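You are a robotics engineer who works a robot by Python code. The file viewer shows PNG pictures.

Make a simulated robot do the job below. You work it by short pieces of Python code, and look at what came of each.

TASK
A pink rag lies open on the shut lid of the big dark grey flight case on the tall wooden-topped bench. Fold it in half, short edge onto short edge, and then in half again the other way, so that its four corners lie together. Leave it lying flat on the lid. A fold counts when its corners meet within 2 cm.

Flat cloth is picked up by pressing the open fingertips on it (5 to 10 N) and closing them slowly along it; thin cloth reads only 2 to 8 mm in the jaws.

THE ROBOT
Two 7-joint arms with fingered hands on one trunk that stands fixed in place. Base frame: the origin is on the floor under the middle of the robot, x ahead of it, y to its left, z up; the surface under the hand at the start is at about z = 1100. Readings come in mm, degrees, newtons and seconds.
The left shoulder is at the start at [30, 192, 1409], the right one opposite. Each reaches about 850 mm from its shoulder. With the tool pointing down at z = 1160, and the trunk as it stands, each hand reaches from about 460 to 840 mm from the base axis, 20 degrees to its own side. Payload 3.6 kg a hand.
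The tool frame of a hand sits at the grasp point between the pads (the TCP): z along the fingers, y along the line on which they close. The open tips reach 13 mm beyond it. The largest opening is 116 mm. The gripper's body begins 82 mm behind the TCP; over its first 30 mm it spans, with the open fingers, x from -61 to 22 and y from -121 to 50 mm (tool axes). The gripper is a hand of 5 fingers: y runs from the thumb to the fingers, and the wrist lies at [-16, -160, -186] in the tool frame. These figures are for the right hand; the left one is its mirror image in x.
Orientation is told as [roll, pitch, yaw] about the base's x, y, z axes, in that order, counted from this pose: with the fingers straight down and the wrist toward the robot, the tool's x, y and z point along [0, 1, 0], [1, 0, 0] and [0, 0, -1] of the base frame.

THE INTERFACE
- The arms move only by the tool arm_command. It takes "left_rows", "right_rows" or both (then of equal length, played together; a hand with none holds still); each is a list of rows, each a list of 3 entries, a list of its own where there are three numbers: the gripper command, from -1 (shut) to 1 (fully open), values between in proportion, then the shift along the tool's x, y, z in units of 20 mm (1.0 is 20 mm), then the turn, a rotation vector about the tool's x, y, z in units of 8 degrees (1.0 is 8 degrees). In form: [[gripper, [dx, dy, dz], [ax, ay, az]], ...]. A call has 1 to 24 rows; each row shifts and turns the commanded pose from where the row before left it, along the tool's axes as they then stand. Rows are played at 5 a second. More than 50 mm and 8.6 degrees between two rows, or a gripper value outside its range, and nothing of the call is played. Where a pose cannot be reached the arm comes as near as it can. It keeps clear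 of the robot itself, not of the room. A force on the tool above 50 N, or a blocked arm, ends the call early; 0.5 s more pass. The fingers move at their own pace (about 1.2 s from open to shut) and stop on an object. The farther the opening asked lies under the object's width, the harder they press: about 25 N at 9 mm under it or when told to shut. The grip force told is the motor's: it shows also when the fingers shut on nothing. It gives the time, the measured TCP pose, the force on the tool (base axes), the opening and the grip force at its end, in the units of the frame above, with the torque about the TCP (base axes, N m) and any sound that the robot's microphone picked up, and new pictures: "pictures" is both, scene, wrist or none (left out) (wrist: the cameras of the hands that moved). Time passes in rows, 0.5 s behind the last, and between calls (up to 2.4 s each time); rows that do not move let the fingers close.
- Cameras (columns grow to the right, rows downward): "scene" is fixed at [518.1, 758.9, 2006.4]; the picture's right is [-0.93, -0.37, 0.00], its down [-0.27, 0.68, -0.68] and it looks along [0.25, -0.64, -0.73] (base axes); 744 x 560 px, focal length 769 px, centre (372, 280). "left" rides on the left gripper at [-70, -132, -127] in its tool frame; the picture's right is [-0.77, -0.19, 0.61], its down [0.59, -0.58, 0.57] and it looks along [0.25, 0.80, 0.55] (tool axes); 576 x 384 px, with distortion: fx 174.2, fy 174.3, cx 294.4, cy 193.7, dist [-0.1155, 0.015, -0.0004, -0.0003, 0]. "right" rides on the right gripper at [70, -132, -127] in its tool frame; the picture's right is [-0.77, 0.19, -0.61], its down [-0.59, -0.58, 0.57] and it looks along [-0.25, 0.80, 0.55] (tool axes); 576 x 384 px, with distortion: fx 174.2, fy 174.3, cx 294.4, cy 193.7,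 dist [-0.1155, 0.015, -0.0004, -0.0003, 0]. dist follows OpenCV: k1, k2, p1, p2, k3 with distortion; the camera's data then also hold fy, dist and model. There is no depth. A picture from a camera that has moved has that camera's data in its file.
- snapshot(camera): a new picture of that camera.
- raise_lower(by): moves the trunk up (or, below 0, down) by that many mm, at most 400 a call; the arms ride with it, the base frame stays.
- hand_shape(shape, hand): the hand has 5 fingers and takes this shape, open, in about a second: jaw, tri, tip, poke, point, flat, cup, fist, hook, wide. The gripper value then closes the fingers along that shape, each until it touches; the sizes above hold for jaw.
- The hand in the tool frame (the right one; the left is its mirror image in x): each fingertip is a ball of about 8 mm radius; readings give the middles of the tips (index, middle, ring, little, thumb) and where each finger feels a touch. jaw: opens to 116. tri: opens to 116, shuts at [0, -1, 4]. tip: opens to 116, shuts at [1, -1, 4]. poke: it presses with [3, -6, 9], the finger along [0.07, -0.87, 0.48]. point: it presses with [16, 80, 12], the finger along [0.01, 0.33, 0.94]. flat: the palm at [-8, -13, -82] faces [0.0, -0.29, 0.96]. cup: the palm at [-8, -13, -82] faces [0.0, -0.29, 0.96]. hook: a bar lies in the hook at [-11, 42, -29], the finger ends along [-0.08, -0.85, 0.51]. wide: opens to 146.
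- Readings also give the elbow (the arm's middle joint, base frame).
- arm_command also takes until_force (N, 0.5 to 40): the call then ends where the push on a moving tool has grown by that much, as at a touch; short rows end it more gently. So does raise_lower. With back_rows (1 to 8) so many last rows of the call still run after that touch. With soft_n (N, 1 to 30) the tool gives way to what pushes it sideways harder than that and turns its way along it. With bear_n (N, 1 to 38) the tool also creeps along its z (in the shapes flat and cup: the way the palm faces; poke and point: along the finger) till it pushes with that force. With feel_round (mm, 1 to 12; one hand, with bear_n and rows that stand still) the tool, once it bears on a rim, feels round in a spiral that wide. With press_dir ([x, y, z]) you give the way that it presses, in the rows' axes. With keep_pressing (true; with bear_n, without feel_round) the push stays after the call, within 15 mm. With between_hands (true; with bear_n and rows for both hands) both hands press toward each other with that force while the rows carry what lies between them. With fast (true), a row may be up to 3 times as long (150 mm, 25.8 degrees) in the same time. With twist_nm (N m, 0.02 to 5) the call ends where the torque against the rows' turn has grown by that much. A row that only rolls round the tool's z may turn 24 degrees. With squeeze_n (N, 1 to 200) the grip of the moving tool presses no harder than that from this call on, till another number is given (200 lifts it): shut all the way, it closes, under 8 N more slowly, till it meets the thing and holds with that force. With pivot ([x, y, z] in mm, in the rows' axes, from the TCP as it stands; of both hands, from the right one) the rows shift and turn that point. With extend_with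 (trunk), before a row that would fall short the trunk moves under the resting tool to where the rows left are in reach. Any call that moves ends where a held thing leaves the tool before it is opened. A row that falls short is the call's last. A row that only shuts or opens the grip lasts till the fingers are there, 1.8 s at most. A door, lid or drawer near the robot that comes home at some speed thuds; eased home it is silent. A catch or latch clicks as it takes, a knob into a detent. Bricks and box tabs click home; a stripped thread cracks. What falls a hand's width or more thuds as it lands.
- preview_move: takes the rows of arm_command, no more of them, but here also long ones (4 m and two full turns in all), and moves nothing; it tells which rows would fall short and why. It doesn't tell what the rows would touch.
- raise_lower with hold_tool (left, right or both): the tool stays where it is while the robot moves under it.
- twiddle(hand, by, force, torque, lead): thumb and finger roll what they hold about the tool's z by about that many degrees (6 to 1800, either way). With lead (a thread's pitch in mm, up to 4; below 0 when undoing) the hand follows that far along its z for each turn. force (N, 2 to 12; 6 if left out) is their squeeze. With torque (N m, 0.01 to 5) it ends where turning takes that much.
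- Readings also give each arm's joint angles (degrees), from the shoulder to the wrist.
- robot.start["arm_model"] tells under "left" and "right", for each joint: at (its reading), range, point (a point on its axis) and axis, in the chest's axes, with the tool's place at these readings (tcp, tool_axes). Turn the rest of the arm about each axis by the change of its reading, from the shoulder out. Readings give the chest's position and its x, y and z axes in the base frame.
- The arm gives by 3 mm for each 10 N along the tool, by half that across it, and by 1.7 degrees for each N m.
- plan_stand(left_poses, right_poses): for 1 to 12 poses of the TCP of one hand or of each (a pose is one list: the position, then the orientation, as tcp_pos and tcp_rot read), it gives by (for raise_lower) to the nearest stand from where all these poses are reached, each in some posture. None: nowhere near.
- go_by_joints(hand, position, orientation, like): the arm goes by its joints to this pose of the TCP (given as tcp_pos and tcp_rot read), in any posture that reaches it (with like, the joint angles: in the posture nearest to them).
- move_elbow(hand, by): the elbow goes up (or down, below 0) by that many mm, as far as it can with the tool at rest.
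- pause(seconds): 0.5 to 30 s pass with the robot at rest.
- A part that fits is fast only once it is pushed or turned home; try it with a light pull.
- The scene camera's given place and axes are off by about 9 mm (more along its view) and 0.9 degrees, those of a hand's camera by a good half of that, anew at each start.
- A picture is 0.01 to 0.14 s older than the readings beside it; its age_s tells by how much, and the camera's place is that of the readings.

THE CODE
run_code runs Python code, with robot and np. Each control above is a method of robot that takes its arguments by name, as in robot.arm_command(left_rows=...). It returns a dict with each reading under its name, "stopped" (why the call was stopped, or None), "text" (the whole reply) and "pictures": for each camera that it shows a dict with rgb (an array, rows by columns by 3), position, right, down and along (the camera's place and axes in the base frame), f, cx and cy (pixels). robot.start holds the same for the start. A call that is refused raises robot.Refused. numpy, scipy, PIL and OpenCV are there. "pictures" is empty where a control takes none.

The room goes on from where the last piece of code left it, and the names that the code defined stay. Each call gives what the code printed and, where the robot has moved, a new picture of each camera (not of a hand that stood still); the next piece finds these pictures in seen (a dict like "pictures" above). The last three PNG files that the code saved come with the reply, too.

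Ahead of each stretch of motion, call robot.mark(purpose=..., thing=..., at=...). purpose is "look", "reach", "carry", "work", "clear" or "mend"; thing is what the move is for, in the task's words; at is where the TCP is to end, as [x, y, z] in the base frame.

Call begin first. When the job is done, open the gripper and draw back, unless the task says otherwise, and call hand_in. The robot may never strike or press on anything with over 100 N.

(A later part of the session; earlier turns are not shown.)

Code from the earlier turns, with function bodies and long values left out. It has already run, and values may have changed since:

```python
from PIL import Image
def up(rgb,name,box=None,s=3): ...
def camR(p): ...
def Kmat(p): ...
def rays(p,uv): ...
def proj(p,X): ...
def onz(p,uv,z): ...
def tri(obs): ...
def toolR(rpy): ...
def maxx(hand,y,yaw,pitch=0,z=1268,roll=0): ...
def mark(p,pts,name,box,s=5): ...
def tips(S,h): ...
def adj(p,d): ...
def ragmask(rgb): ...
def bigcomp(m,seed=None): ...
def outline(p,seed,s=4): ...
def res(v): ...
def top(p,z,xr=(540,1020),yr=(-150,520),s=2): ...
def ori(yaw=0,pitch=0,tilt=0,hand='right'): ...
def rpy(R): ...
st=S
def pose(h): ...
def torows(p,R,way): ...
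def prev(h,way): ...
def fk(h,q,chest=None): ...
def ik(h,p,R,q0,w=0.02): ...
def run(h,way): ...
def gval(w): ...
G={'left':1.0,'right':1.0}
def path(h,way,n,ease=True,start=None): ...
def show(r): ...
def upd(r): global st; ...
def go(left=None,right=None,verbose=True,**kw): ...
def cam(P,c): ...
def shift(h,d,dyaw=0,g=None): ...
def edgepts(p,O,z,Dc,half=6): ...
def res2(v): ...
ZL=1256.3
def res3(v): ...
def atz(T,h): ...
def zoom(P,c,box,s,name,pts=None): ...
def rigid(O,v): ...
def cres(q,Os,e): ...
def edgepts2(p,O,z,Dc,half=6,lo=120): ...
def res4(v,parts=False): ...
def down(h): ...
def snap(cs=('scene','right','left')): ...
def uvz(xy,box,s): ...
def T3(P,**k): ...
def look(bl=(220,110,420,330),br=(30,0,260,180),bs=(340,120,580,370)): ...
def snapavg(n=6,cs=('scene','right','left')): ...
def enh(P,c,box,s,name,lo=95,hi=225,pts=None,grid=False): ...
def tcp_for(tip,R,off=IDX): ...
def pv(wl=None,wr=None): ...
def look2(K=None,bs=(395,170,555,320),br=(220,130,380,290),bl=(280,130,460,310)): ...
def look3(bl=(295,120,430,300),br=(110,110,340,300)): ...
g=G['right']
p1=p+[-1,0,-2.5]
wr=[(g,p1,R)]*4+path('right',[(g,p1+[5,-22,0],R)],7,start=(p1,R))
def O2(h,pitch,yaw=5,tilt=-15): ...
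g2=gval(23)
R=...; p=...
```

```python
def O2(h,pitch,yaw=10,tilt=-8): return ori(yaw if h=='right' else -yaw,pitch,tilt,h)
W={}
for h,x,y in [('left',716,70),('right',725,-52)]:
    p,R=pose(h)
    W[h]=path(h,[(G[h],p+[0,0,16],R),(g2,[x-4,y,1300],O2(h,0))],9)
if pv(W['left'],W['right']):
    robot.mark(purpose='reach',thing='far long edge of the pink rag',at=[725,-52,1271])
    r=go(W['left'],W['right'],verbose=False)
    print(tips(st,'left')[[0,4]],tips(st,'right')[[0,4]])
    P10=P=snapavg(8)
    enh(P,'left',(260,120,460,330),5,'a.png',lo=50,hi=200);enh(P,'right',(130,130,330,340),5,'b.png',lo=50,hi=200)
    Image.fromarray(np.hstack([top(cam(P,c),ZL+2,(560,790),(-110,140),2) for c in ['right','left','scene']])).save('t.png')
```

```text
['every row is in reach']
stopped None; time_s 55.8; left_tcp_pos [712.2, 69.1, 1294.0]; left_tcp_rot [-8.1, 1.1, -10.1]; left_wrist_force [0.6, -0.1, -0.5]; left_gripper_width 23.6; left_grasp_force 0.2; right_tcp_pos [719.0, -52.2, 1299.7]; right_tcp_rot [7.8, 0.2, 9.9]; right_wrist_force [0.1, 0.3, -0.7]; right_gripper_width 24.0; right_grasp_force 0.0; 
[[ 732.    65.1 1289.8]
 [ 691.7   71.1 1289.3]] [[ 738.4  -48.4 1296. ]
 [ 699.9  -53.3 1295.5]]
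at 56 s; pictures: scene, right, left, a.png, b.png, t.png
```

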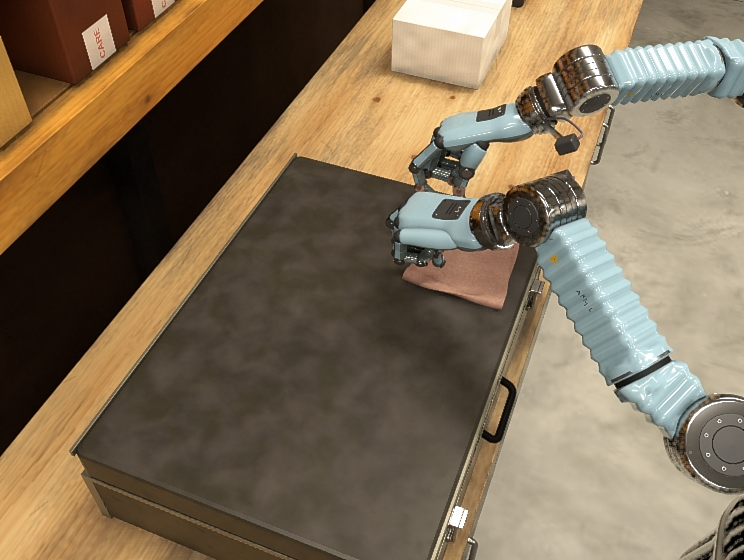

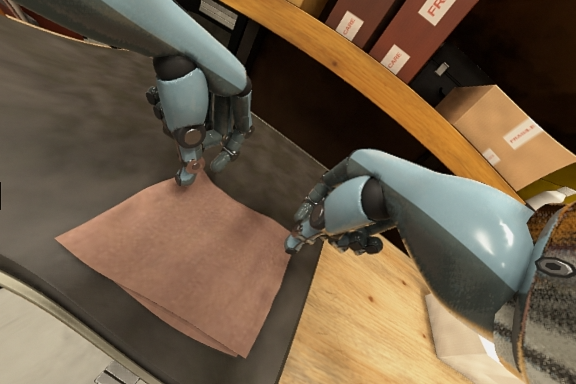

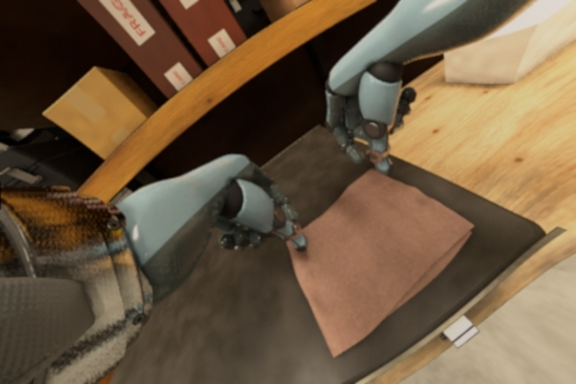

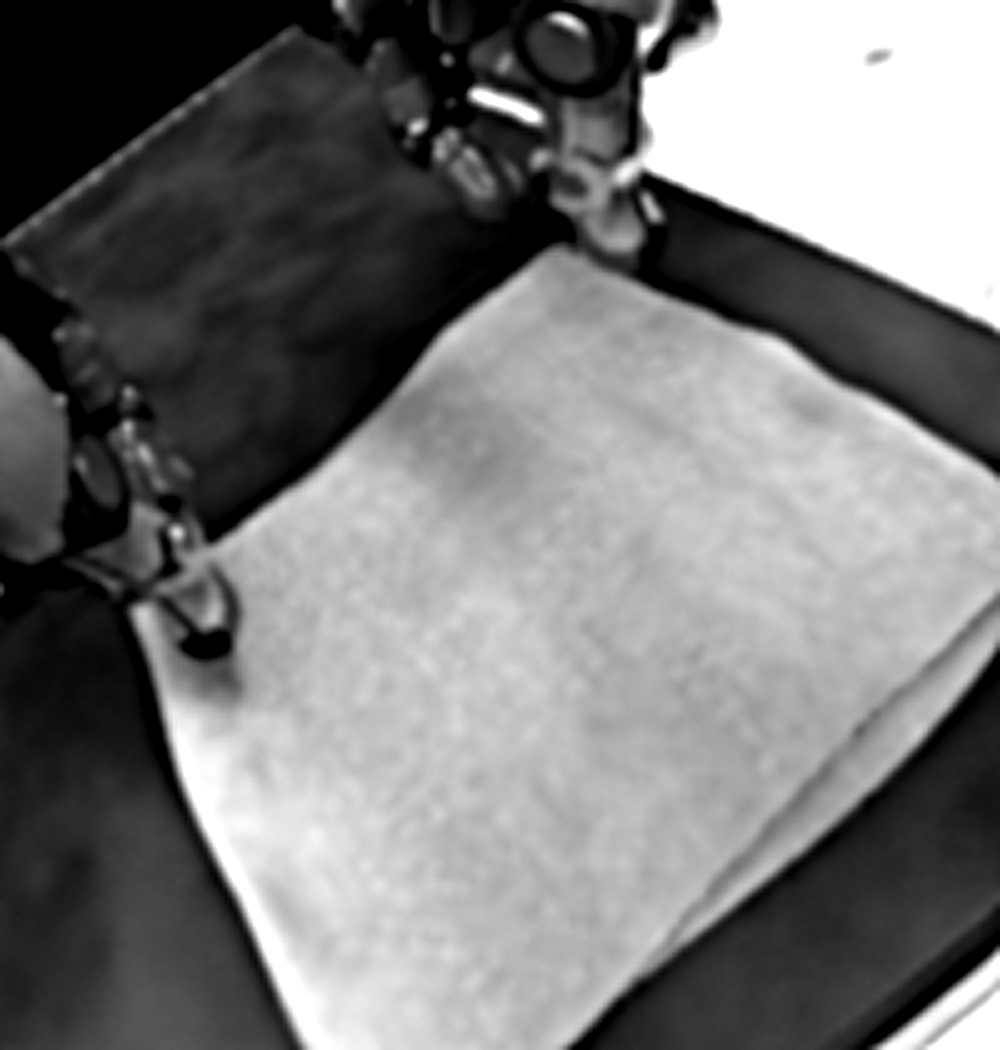

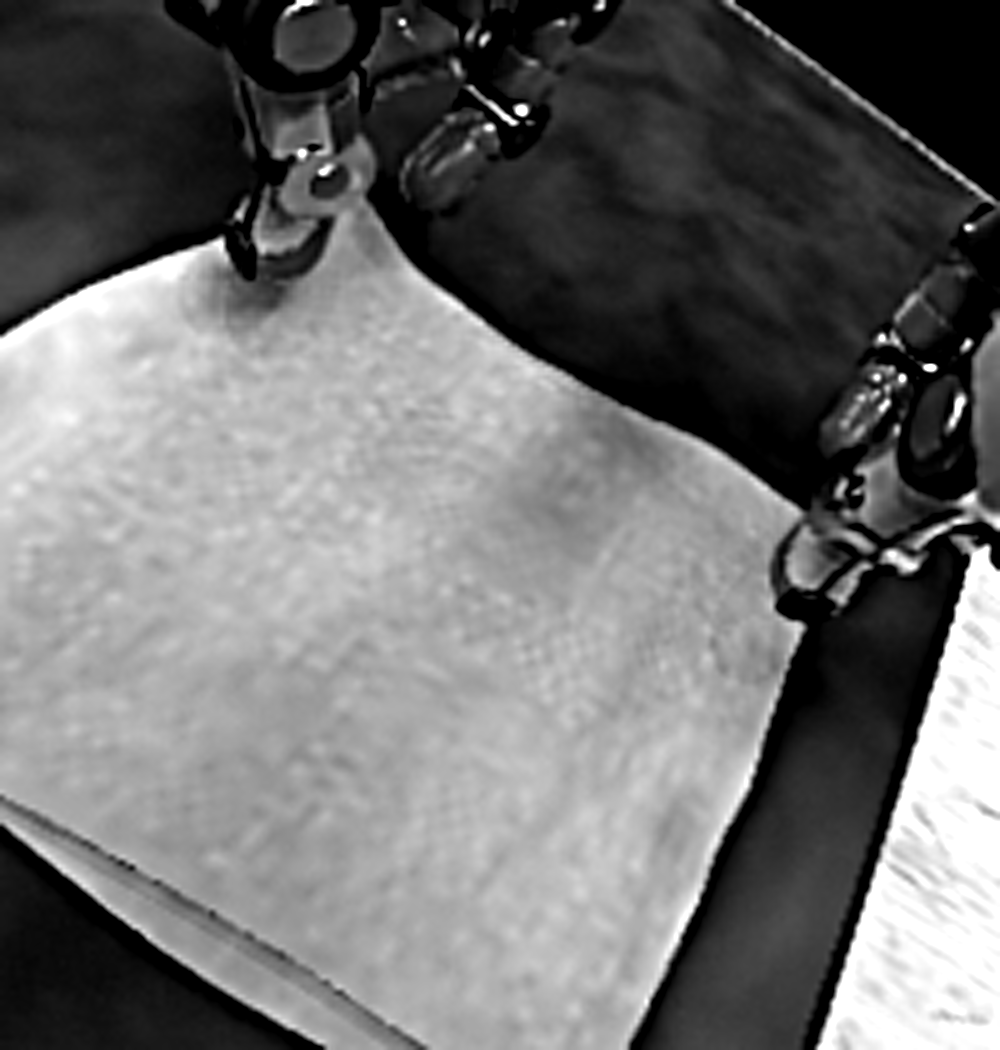

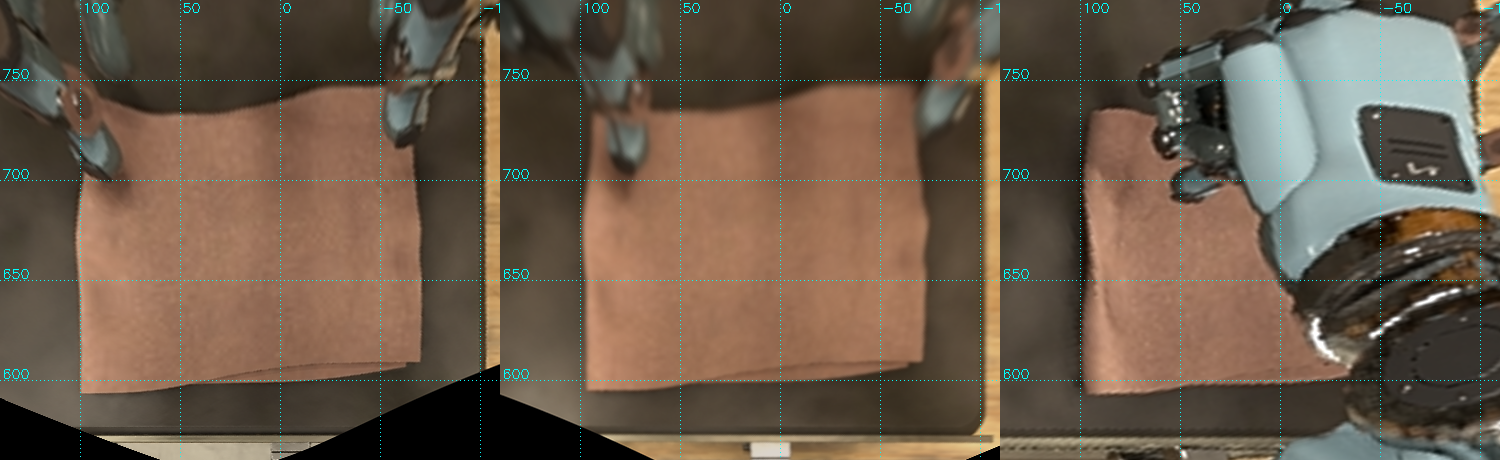

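```python
W={h:path(h,[(g2,[x,y,1286],O2(h,0)),(g2,[x,y,1273],O2(h,0))],5) for h,x,y in [('left',715,70),('right',729.5,-53)]}
if pv(W['left'],W['right']):
    r=go(W['left'],W['right'],verbose=False);print(tips(st,'left')[[0,4]],tips(st,'right')[[0,4]])
    W={h:[(g2,[x,y,pose(h)[0][2]-2],O2(h,0))]*5 for h,x,y in [('left',715,70),('right',729.5,-53)]}
    r=go(W['left'],W['right'],bear_n=6,keep_pressing=True);print(tips(st,'left')[[0,4]],tips(st,'right')[[0,4]])
    P=snapavg(4)
    zoom(P,'left',(270,150,430,280),6,'a.png');zoom(P,'right',(160,150,330,280),6,'b.png')
```

```text
['every row is in reach']
stopped None; time_s 57.7; left_tcp_pos [714.7, 70.3, 1273.1]; left_tcp_rot [-7.9, -0.3, -10.2]; left_wrist_force [-0.5, -0.8, -0.8]; left_gripper_width 23.2; left_grasp_force 0.1; right_tcp_pos [730.7, -53.0, 1273.8]; right_tcp_rot [8.0, -0.1, 10.0]; right_wrist_force [1.0, 0.4, 1.1]; right_gripper_width 23.0; right_grasp_force 0.0; 
[[ 734.6   66.3 1269.4]
 [ 695.1   72.4 1267.8]] [[ 749.5  -49.2 1269.2]
 [ 711.6  -54.1 1269.5]]
time_s: 59.2
left_tcp_pos: [713.3, 71.2, 1268.9]
left_tcp_rot: [-7.9, -0.3, -9.6]
left_wrist_force: [2.0, 0.1, 5.1]
left_mean force: [0.24, 0.55, 5.27]
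left_still pressing with: 6
left_moment: [0.05, 0.12, 0.02]
left_gripper_width: 23.2
left_grasp_force: 0.1
left_shape: tip
left_fingertips: [[-0.3, 19.3, 3.8], [10.5, -21.5, -40.8], [25.9, -27.1, -50.8], [37.2, -28.8, -60.6], [-0.7, -19.7, 5.3]]
left_joint angles: [67.7, 32.5, -33.5, 70.0, 44.8, -67.4, 30.9]
left_elbow: [334.2, 278.1, 1349.2]
right_tcp_pos: [728.1, -51.0, 1269.3]
right_tcp_rot: [8.1, -0.2, 10.1]
right_wrist_force: [-0.8, 0.2, 5.7]
right_mean force: [0.76, -0.42, 5.19]
right_still pressing with: 6
right_moment: [-0.04, 0.1, -0.01]
right_gripper_width: 23.1
right_grasp_force: 0.1
right_shape: tip
right_fingertips: [[-0.2, 19.2, 4.7], [-10.0, -21.7, -40.7], [-24.7, -25.9, -50.2], [-36.2, -29.3, -60.2], [1.6, -19.0, 4.5]]
right_joint angles: [84.8, 40.2, -69.5, 63.7, -112.6, 49.0, -138.0]
right_elbow: [341.6, -286.6, 1436.0]
left joints allow a turn about the tool's z of: [40.0, -60.0]
right joints allow a turn about the tool's z of: [50.0, -10.0]
trunk travel left (down, up): [-601.0, 161.0]
chest position: [2.2, 0.7, 1409.9]
chest axes: [[1.0, 0.0001, -0.0067], [-0.0001, 1.0, 0.0], [0.0067, 0.0, 1.0]]
[[ 732.2   67.2 1265.3]
 [ 693.7   73.1 1263.6]] [[ 746.9  -47.2 1264.7]
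 [ 709.   -52.1 1265. ]]
at 61 s; pictures: scene, right, left, a.png, b.png
```

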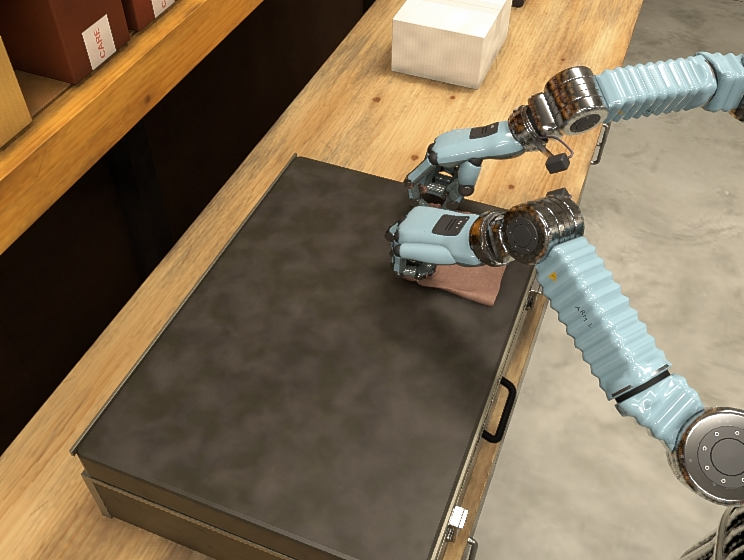

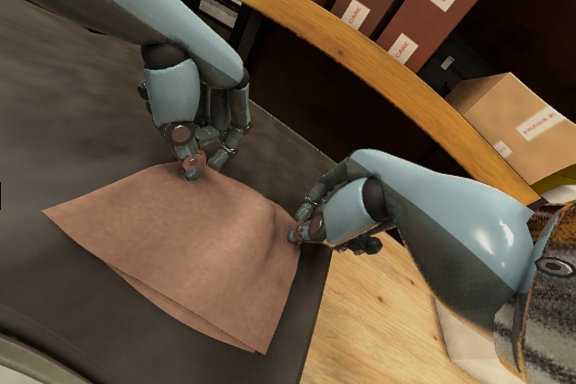

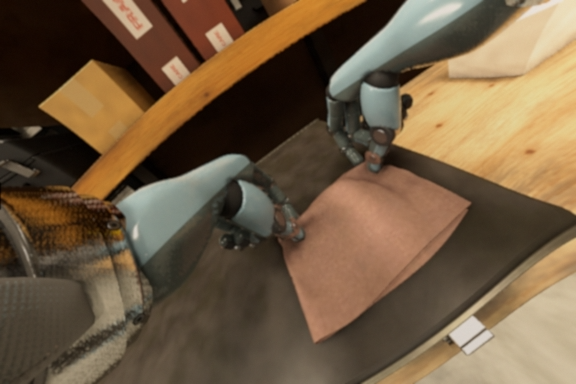

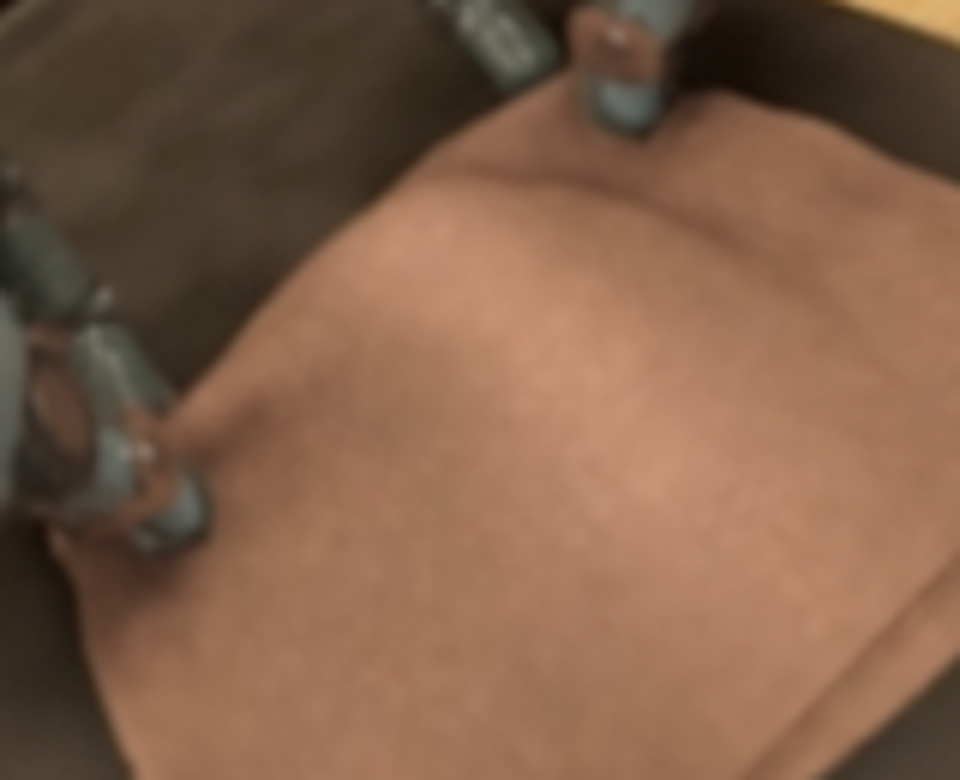

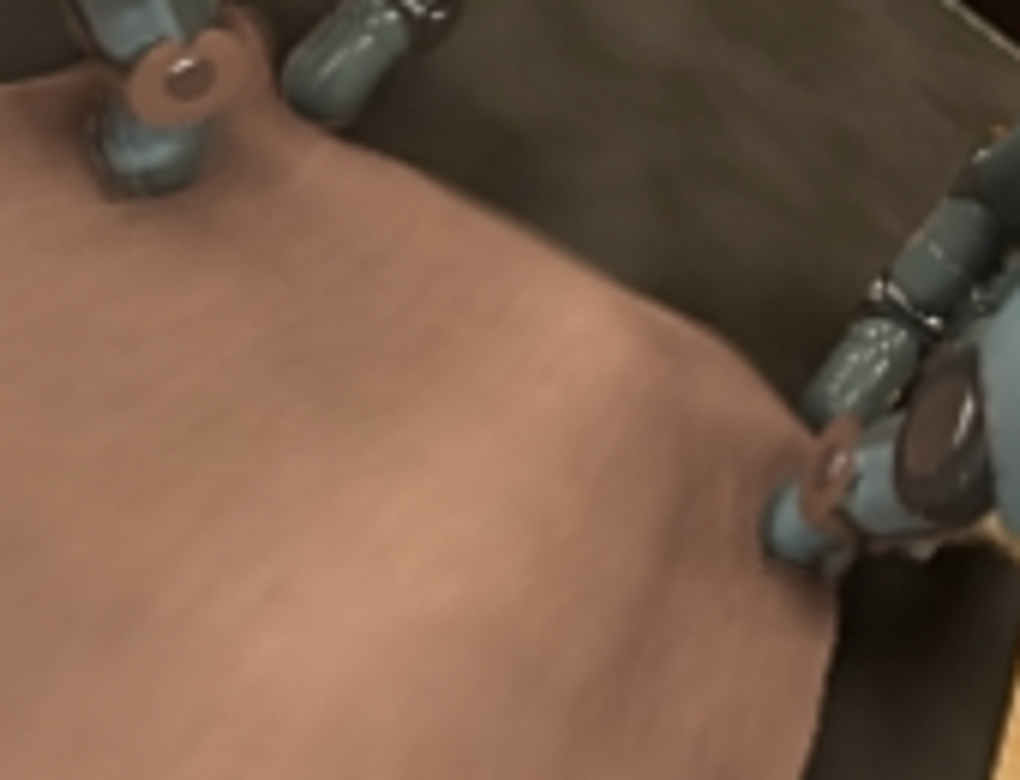

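```python
s_=robot.snapshot(camera='right');print(s_['text'])
r=upd(robot.pause(seconds=0.5));print(r['text'])
print(tips(st,'left')[[0,4]],tips(st,'right')[[0,4]])
P11=P=snapavg(5)
K=np.r_[tips(st,'left')[[0,4]],tips(st,'right')[[0,4]]]
zoom(P,'left',(270,150,430,280),6,'a.png',K);zoom(P,'right',(160,150,330,280),6,'b.png',K)
Image.fromarray(np.hstack([top(cam(P,c),ZL+2,(560,790),(-110,140),2) for c in ['right','left','scene']])).save('t.png')
```

```text
taken
time_s: 61.3
left_tcp_pos: [715.1, 68.3, 1269.5]
left_tcp_rot: [-7.9, -0.4, -9.6]
left_wrist_force: [0.0, 0.4, 5.7]
left_mean force: [-0.05, 0.47, 5.18]
left_still pressing with: 6
left_moment: [0.04, -0.08, -0.01]
left_gripper_width: 17.3
left_grasp_force: 0.0
left_shape: tip
left_fingertips: [[-0.1, 19.2, 5.8], [10.5, -21.8, -41.1], [25.9, -27.1, -50.8], [37.2, -28.8, -60.6], [-0.5, -11.1, 1.5]]
left_touch: [[5.3, 15.6, 12.2], -, -, -, -]
left_joint angles: [67.6, 32.4, -33.6, 70.1, 44.6, -67.1, 31.1]
left_elbow: [333.1, 281.4, 1346.7]
right_tcp_pos: [729.6, -50.8, 1268.6]
right_tcp_rot: [8.1, -0.4, 10.1]
right_wrist_force: [0.4, 0.2, 5.3]
right_mean force: [0.26, -0.08, 5.83]
right_still pressing with: 6
right_moment: [-0.04, 0.04, -0.02]
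right_gripper_width: 18.8
right_grasp_force: 0.0
right_shape: tip
right_fingertips: [[-0.1, 19.3, 4.2], [-9.8, -21.5, -41.6], [-24.7, -25.9, -50.2], [-36.2, -29.3, -60.2], [0.8, -11.9, 1.7]]
right_touch: [[-5.1, 16.9, 13.3], -, -, -, -]
right_joint angles: [84.6, 40.2, -69.6, 63.9, -113.0, 48.7, -137.7]
right_elbow: [340.6, -284.5, 1436.6]
trunk travel left (down, up): [-601.0, 161.0]
chest position: [2.5, 0.8, 1409.9]
chest axes: [[1.0, 0.0001, -0.0069], [-0.0002, 1.0, -0.0001], [0.0069, 0.0001, 1.0]]
[[ 733.9   64.2 1263.9]
 [ 704.    69.5 1268. ]] [[ 748.5  -46.9 1264.6]
 [ 717.7  -51.9 1266.9]]
at 62 s; pictures: scene, left, a.png, b.png, t.png
```

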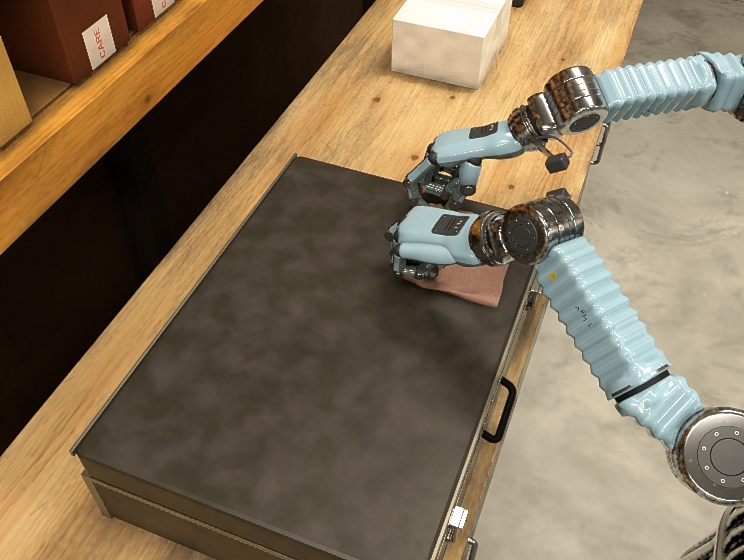

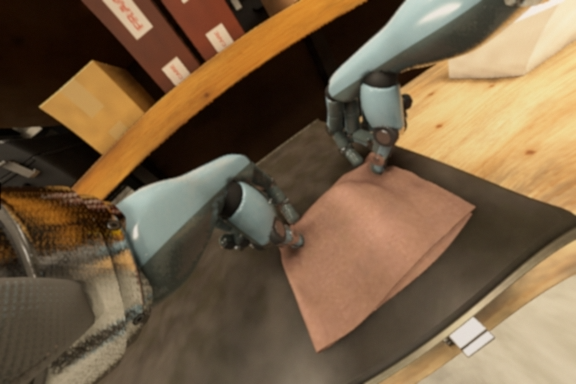

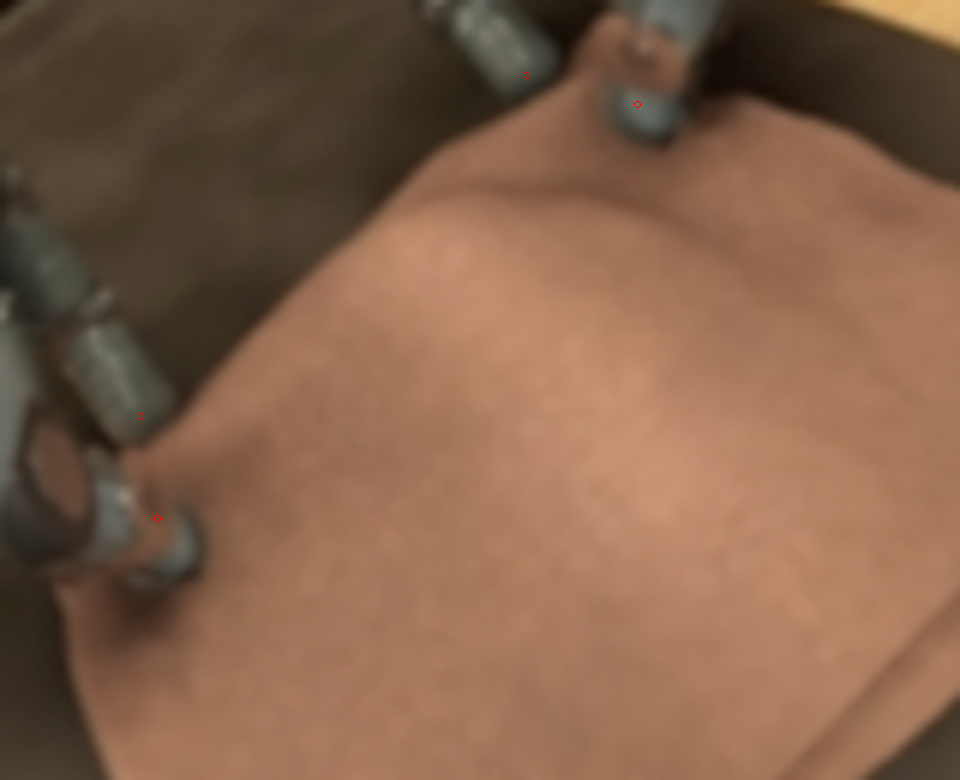

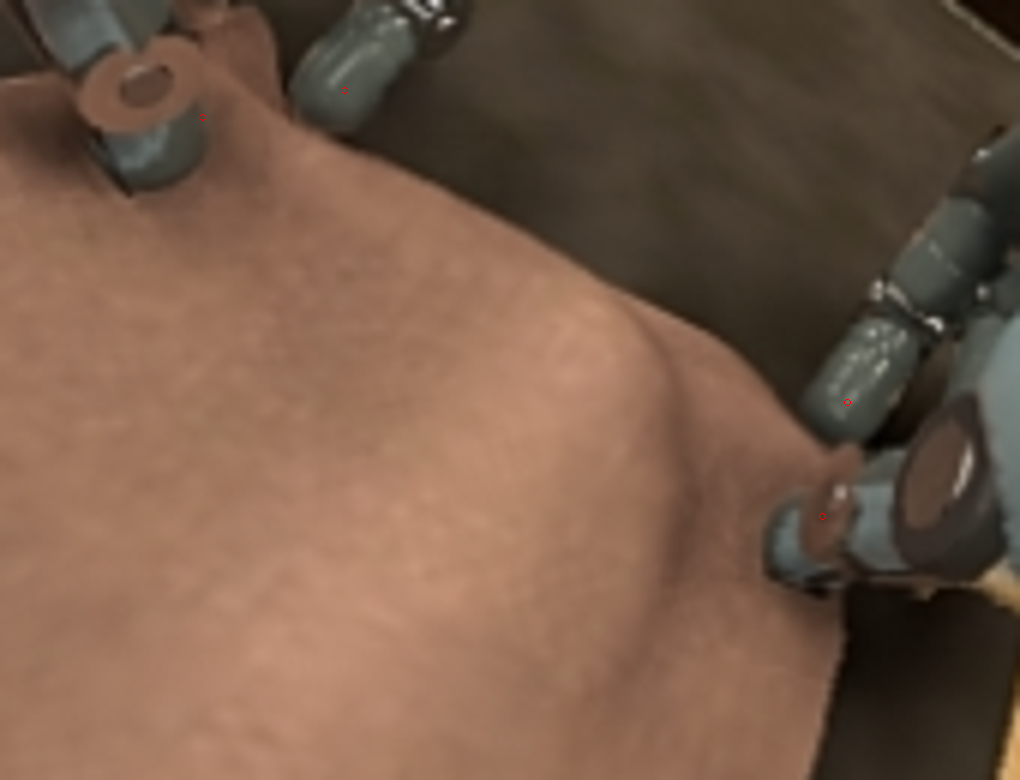

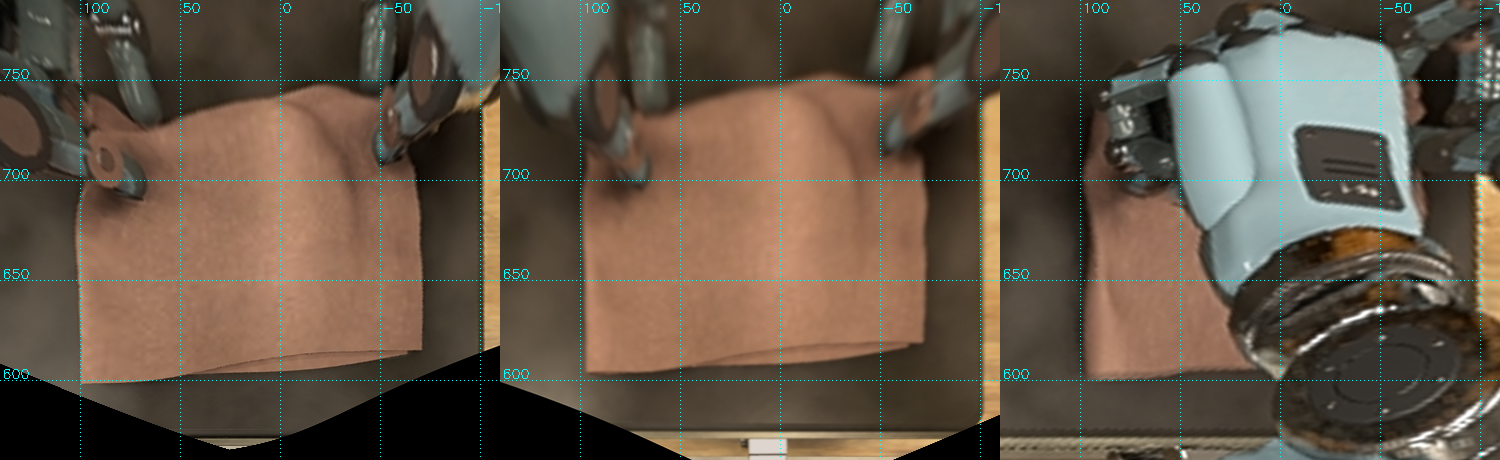

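```python
robot.mark(purpose='work',thing='far long edge of the pink rag',at=[729,-52,1269])
W={}
for h,dy in [('left',2.0),('right',-2.0)]:
    p,R=pose(h);ws=[18,14,10,6,2,0,0,0]
    W[h]=[(gval(x),p+[0,dy*min(1,(i+1)/5),0],R) for i,x in enumerate(ws)]
r=go(W['left'],W['right'],bear_n=4,squeeze_n=10)
print(tips(st,'left')[[0,4]],tips(st,'right')[[0,4]])
P=snapavg(5)
zoom(P,'left',(270,150,430,280),6,'a.png');zoom(P,'right',(160,150,330,280),6,'b.png')
Image.fromarray(np.hstack([top(cam(P,c),ZL+2,(560,790),(-110,140),2) for c in ['right','left','scene']])).save('t.png')
```

```text
time_s: 64.6
left_tcp_pos: [713.7, 71.0, 1268.3]
left_tcp_rot: [-7.9, -0.3, -9.7]
left_wrist_force: [-0.5, -1.0, 2.9]
left_mean force: [-0.39, 0.32, 4.18]
left_moment: [0.01, 0.01, -0.01]
left_gripper_width: 3.1
left_grasp_force: 9.7
left_shape: tip
left_fingertips: [[-1.8, 8.7, 3.9], [9.6, -13.7, -49.8], [26.4, -24.7, -65.8], [37.7, -27.2, -71.3], [-0.5, -6.7, 3.3]]
left_joint angles: [67.6, 32.6, -33.4, 70.0, 44.9, -67.3, 30.6]
left_elbow: [333.1, 281.7, 1347.1]
right_tcp_pos: [729.1, -53.2, 1269.2]
right_tcp_rot: [8.1, -0.1, 9.9]
right_wrist_force: [-0.3, 0.6, 3.4]
right_mean force: [-1.05, -0.1, 4.12]
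right_moment: [0.01, 0.02, -0.04]
right_gripper_width: 2.7
right_grasp_force: 10.0
right_shape: tip
right_fingertips: [[1.2, 8.5, 4.2], [-9.9, -16.7, -52.3], [-27.1, -24.8, -64.5], [-38.4, -27.4, -72.0], [1.3, -9.1, 3.2]]
right_joint angles: [84.6, 40.5, -69.5, 64.0, -112.5, 48.9, -138.1]
right_elbow: [339.8, -287.3, 1435.4]
left joints allow a turn about the tool's z of: [40.0, -60.0]
right joints allow a turn about the tool's z of: [50.0, -10.0]
trunk travel left (down, up): [-601.0, 161.0]
chest position: [2.6, 0.7, 1409.9]
chest axes: [[1.0, 0.0, -0.007], [0.0, 1.0, 0.0], [0.007, 0.0, 1.0]]
[[ 721.9   67.2 1264.7]
 [ 707.    71.2 1265.1]] [[ 737.2  -50.  1265.2]
 [ 719.8  -53.1 1266.2]]
at 65 s; pictures: scene, right, left, a.png, b.png, t.png
```

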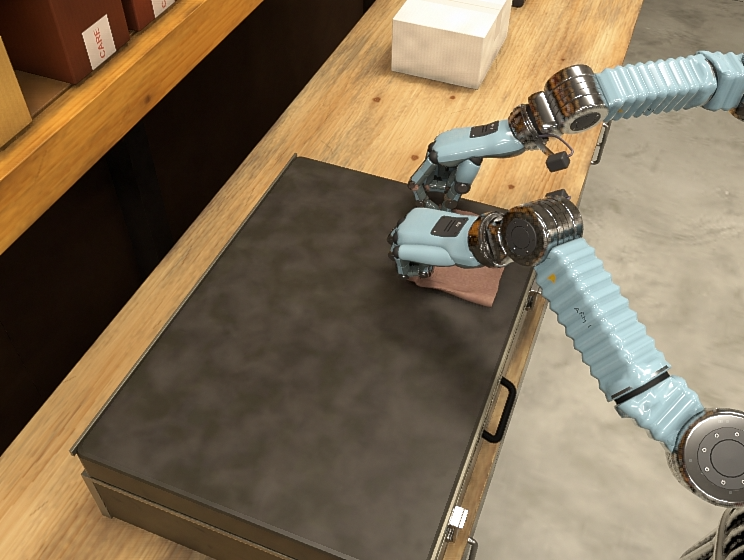

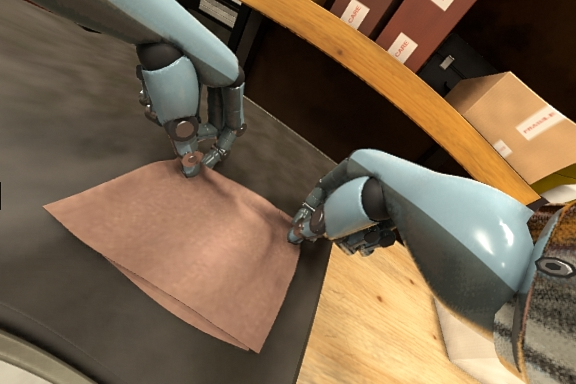

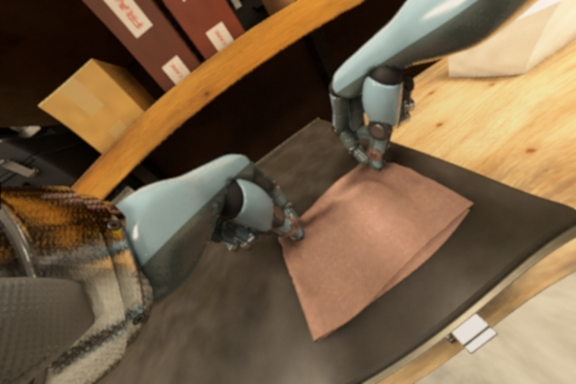

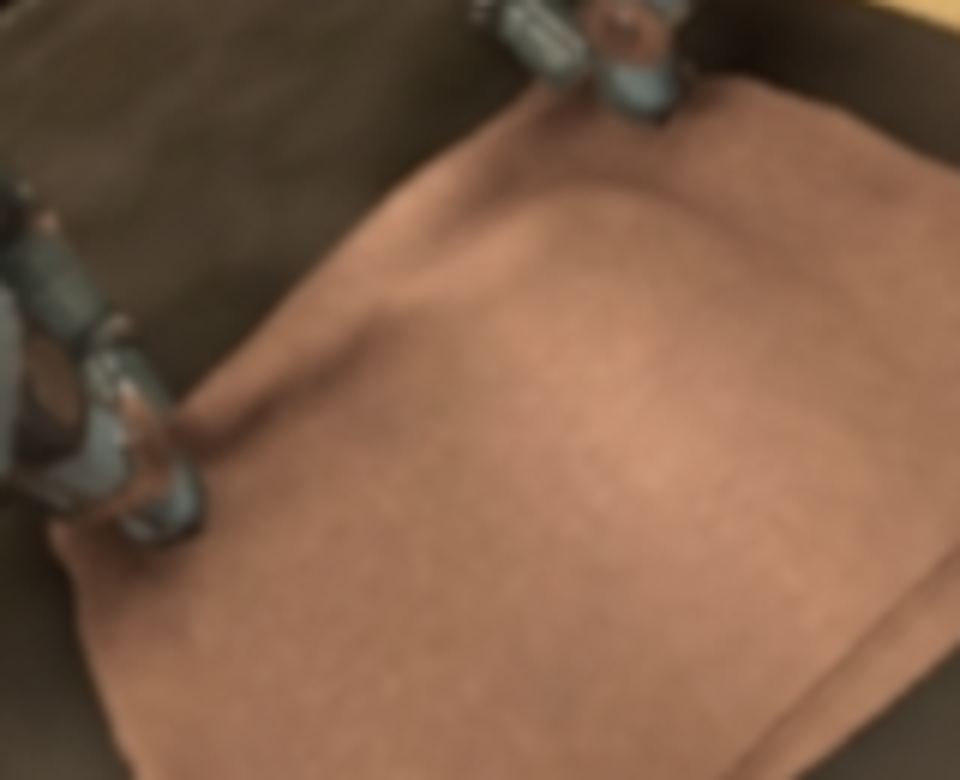

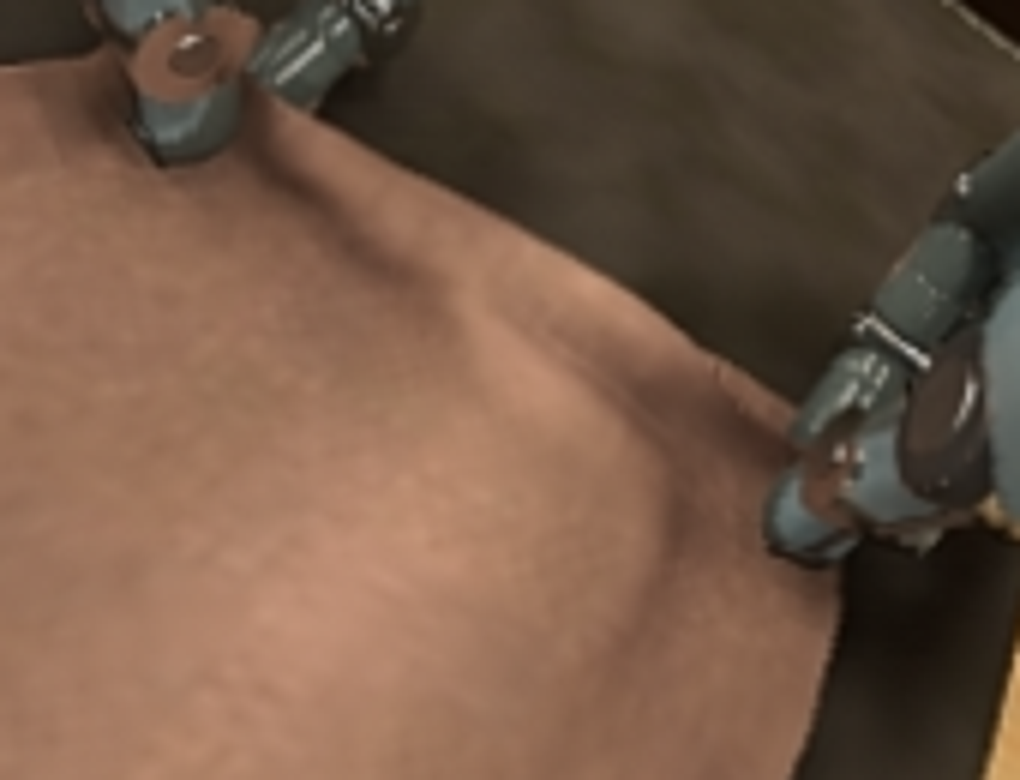

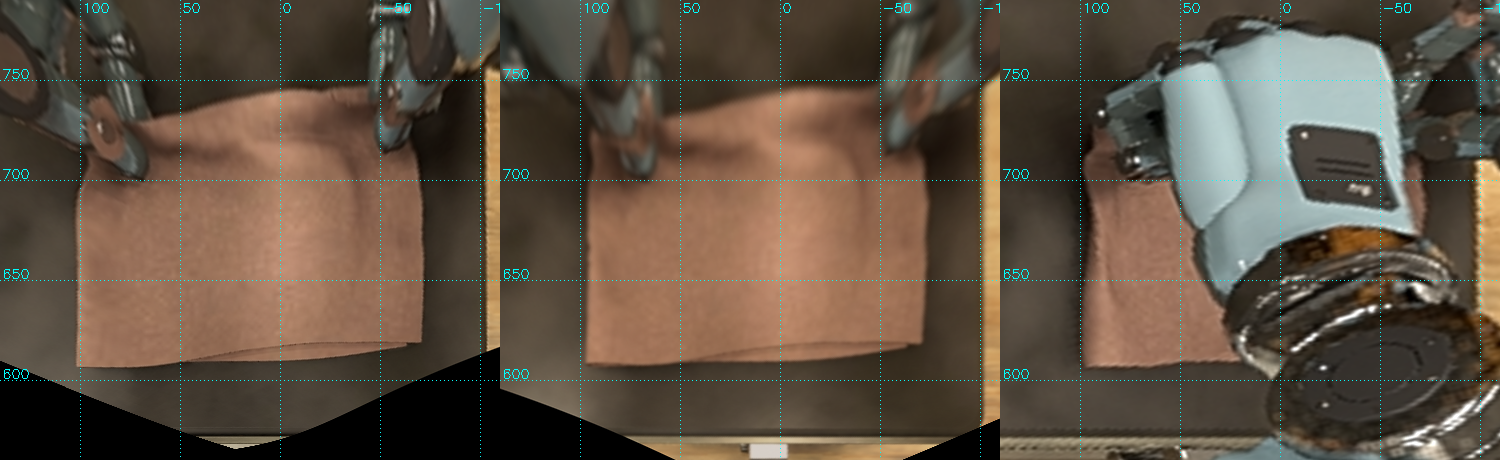

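```python
robot.mark(purpose='work',thing='second fold of the pink rag',at=[632,-55,1278])
W={'left':path('left',[(-1,[710,72,1285],O2('left',1)),(-1,[700,73,1300],O2('left',5))],6),
   'right':path('right',[(-1,[725,-54,1285],O2('right',1)),(-1,[714,-55,1300],O2('right',5))],6)}
if pv(W['left'],W['right']):
    r=go(W['left'],W['right'],verbose=False)
    P=snapavg(5)
    zoom(P,'left',(260,130,480,360),5,'a.png');zoom(P,'right',(40,130,340,370),4,'b.png');zoom(P,'scene',(380,170,550,320),6,'c.png')
```

```text
['every row is in reach']
stopped None; time_s 66.4; left_tcp_pos [700.1, 73.6, 1297.4]; left_tcp_rot [-7.8, -4.4, -9.9]; left_wrist_force [-0.5, -0.2, 0.4]; left_gripper_width 3.3; left_grasp_force 9.9; right_tcp_pos [714.9, -55.5, 1298.3]; right_tcp_rot [8.0, -4.8, 10.3]; right_wrist_force [0.0, 0.2, -0.6]; right_gripper_width 2.4; right_grasp_force 9.5;
at 66 s; pictures: scene, right, left, a.png, b.png, c.png
```

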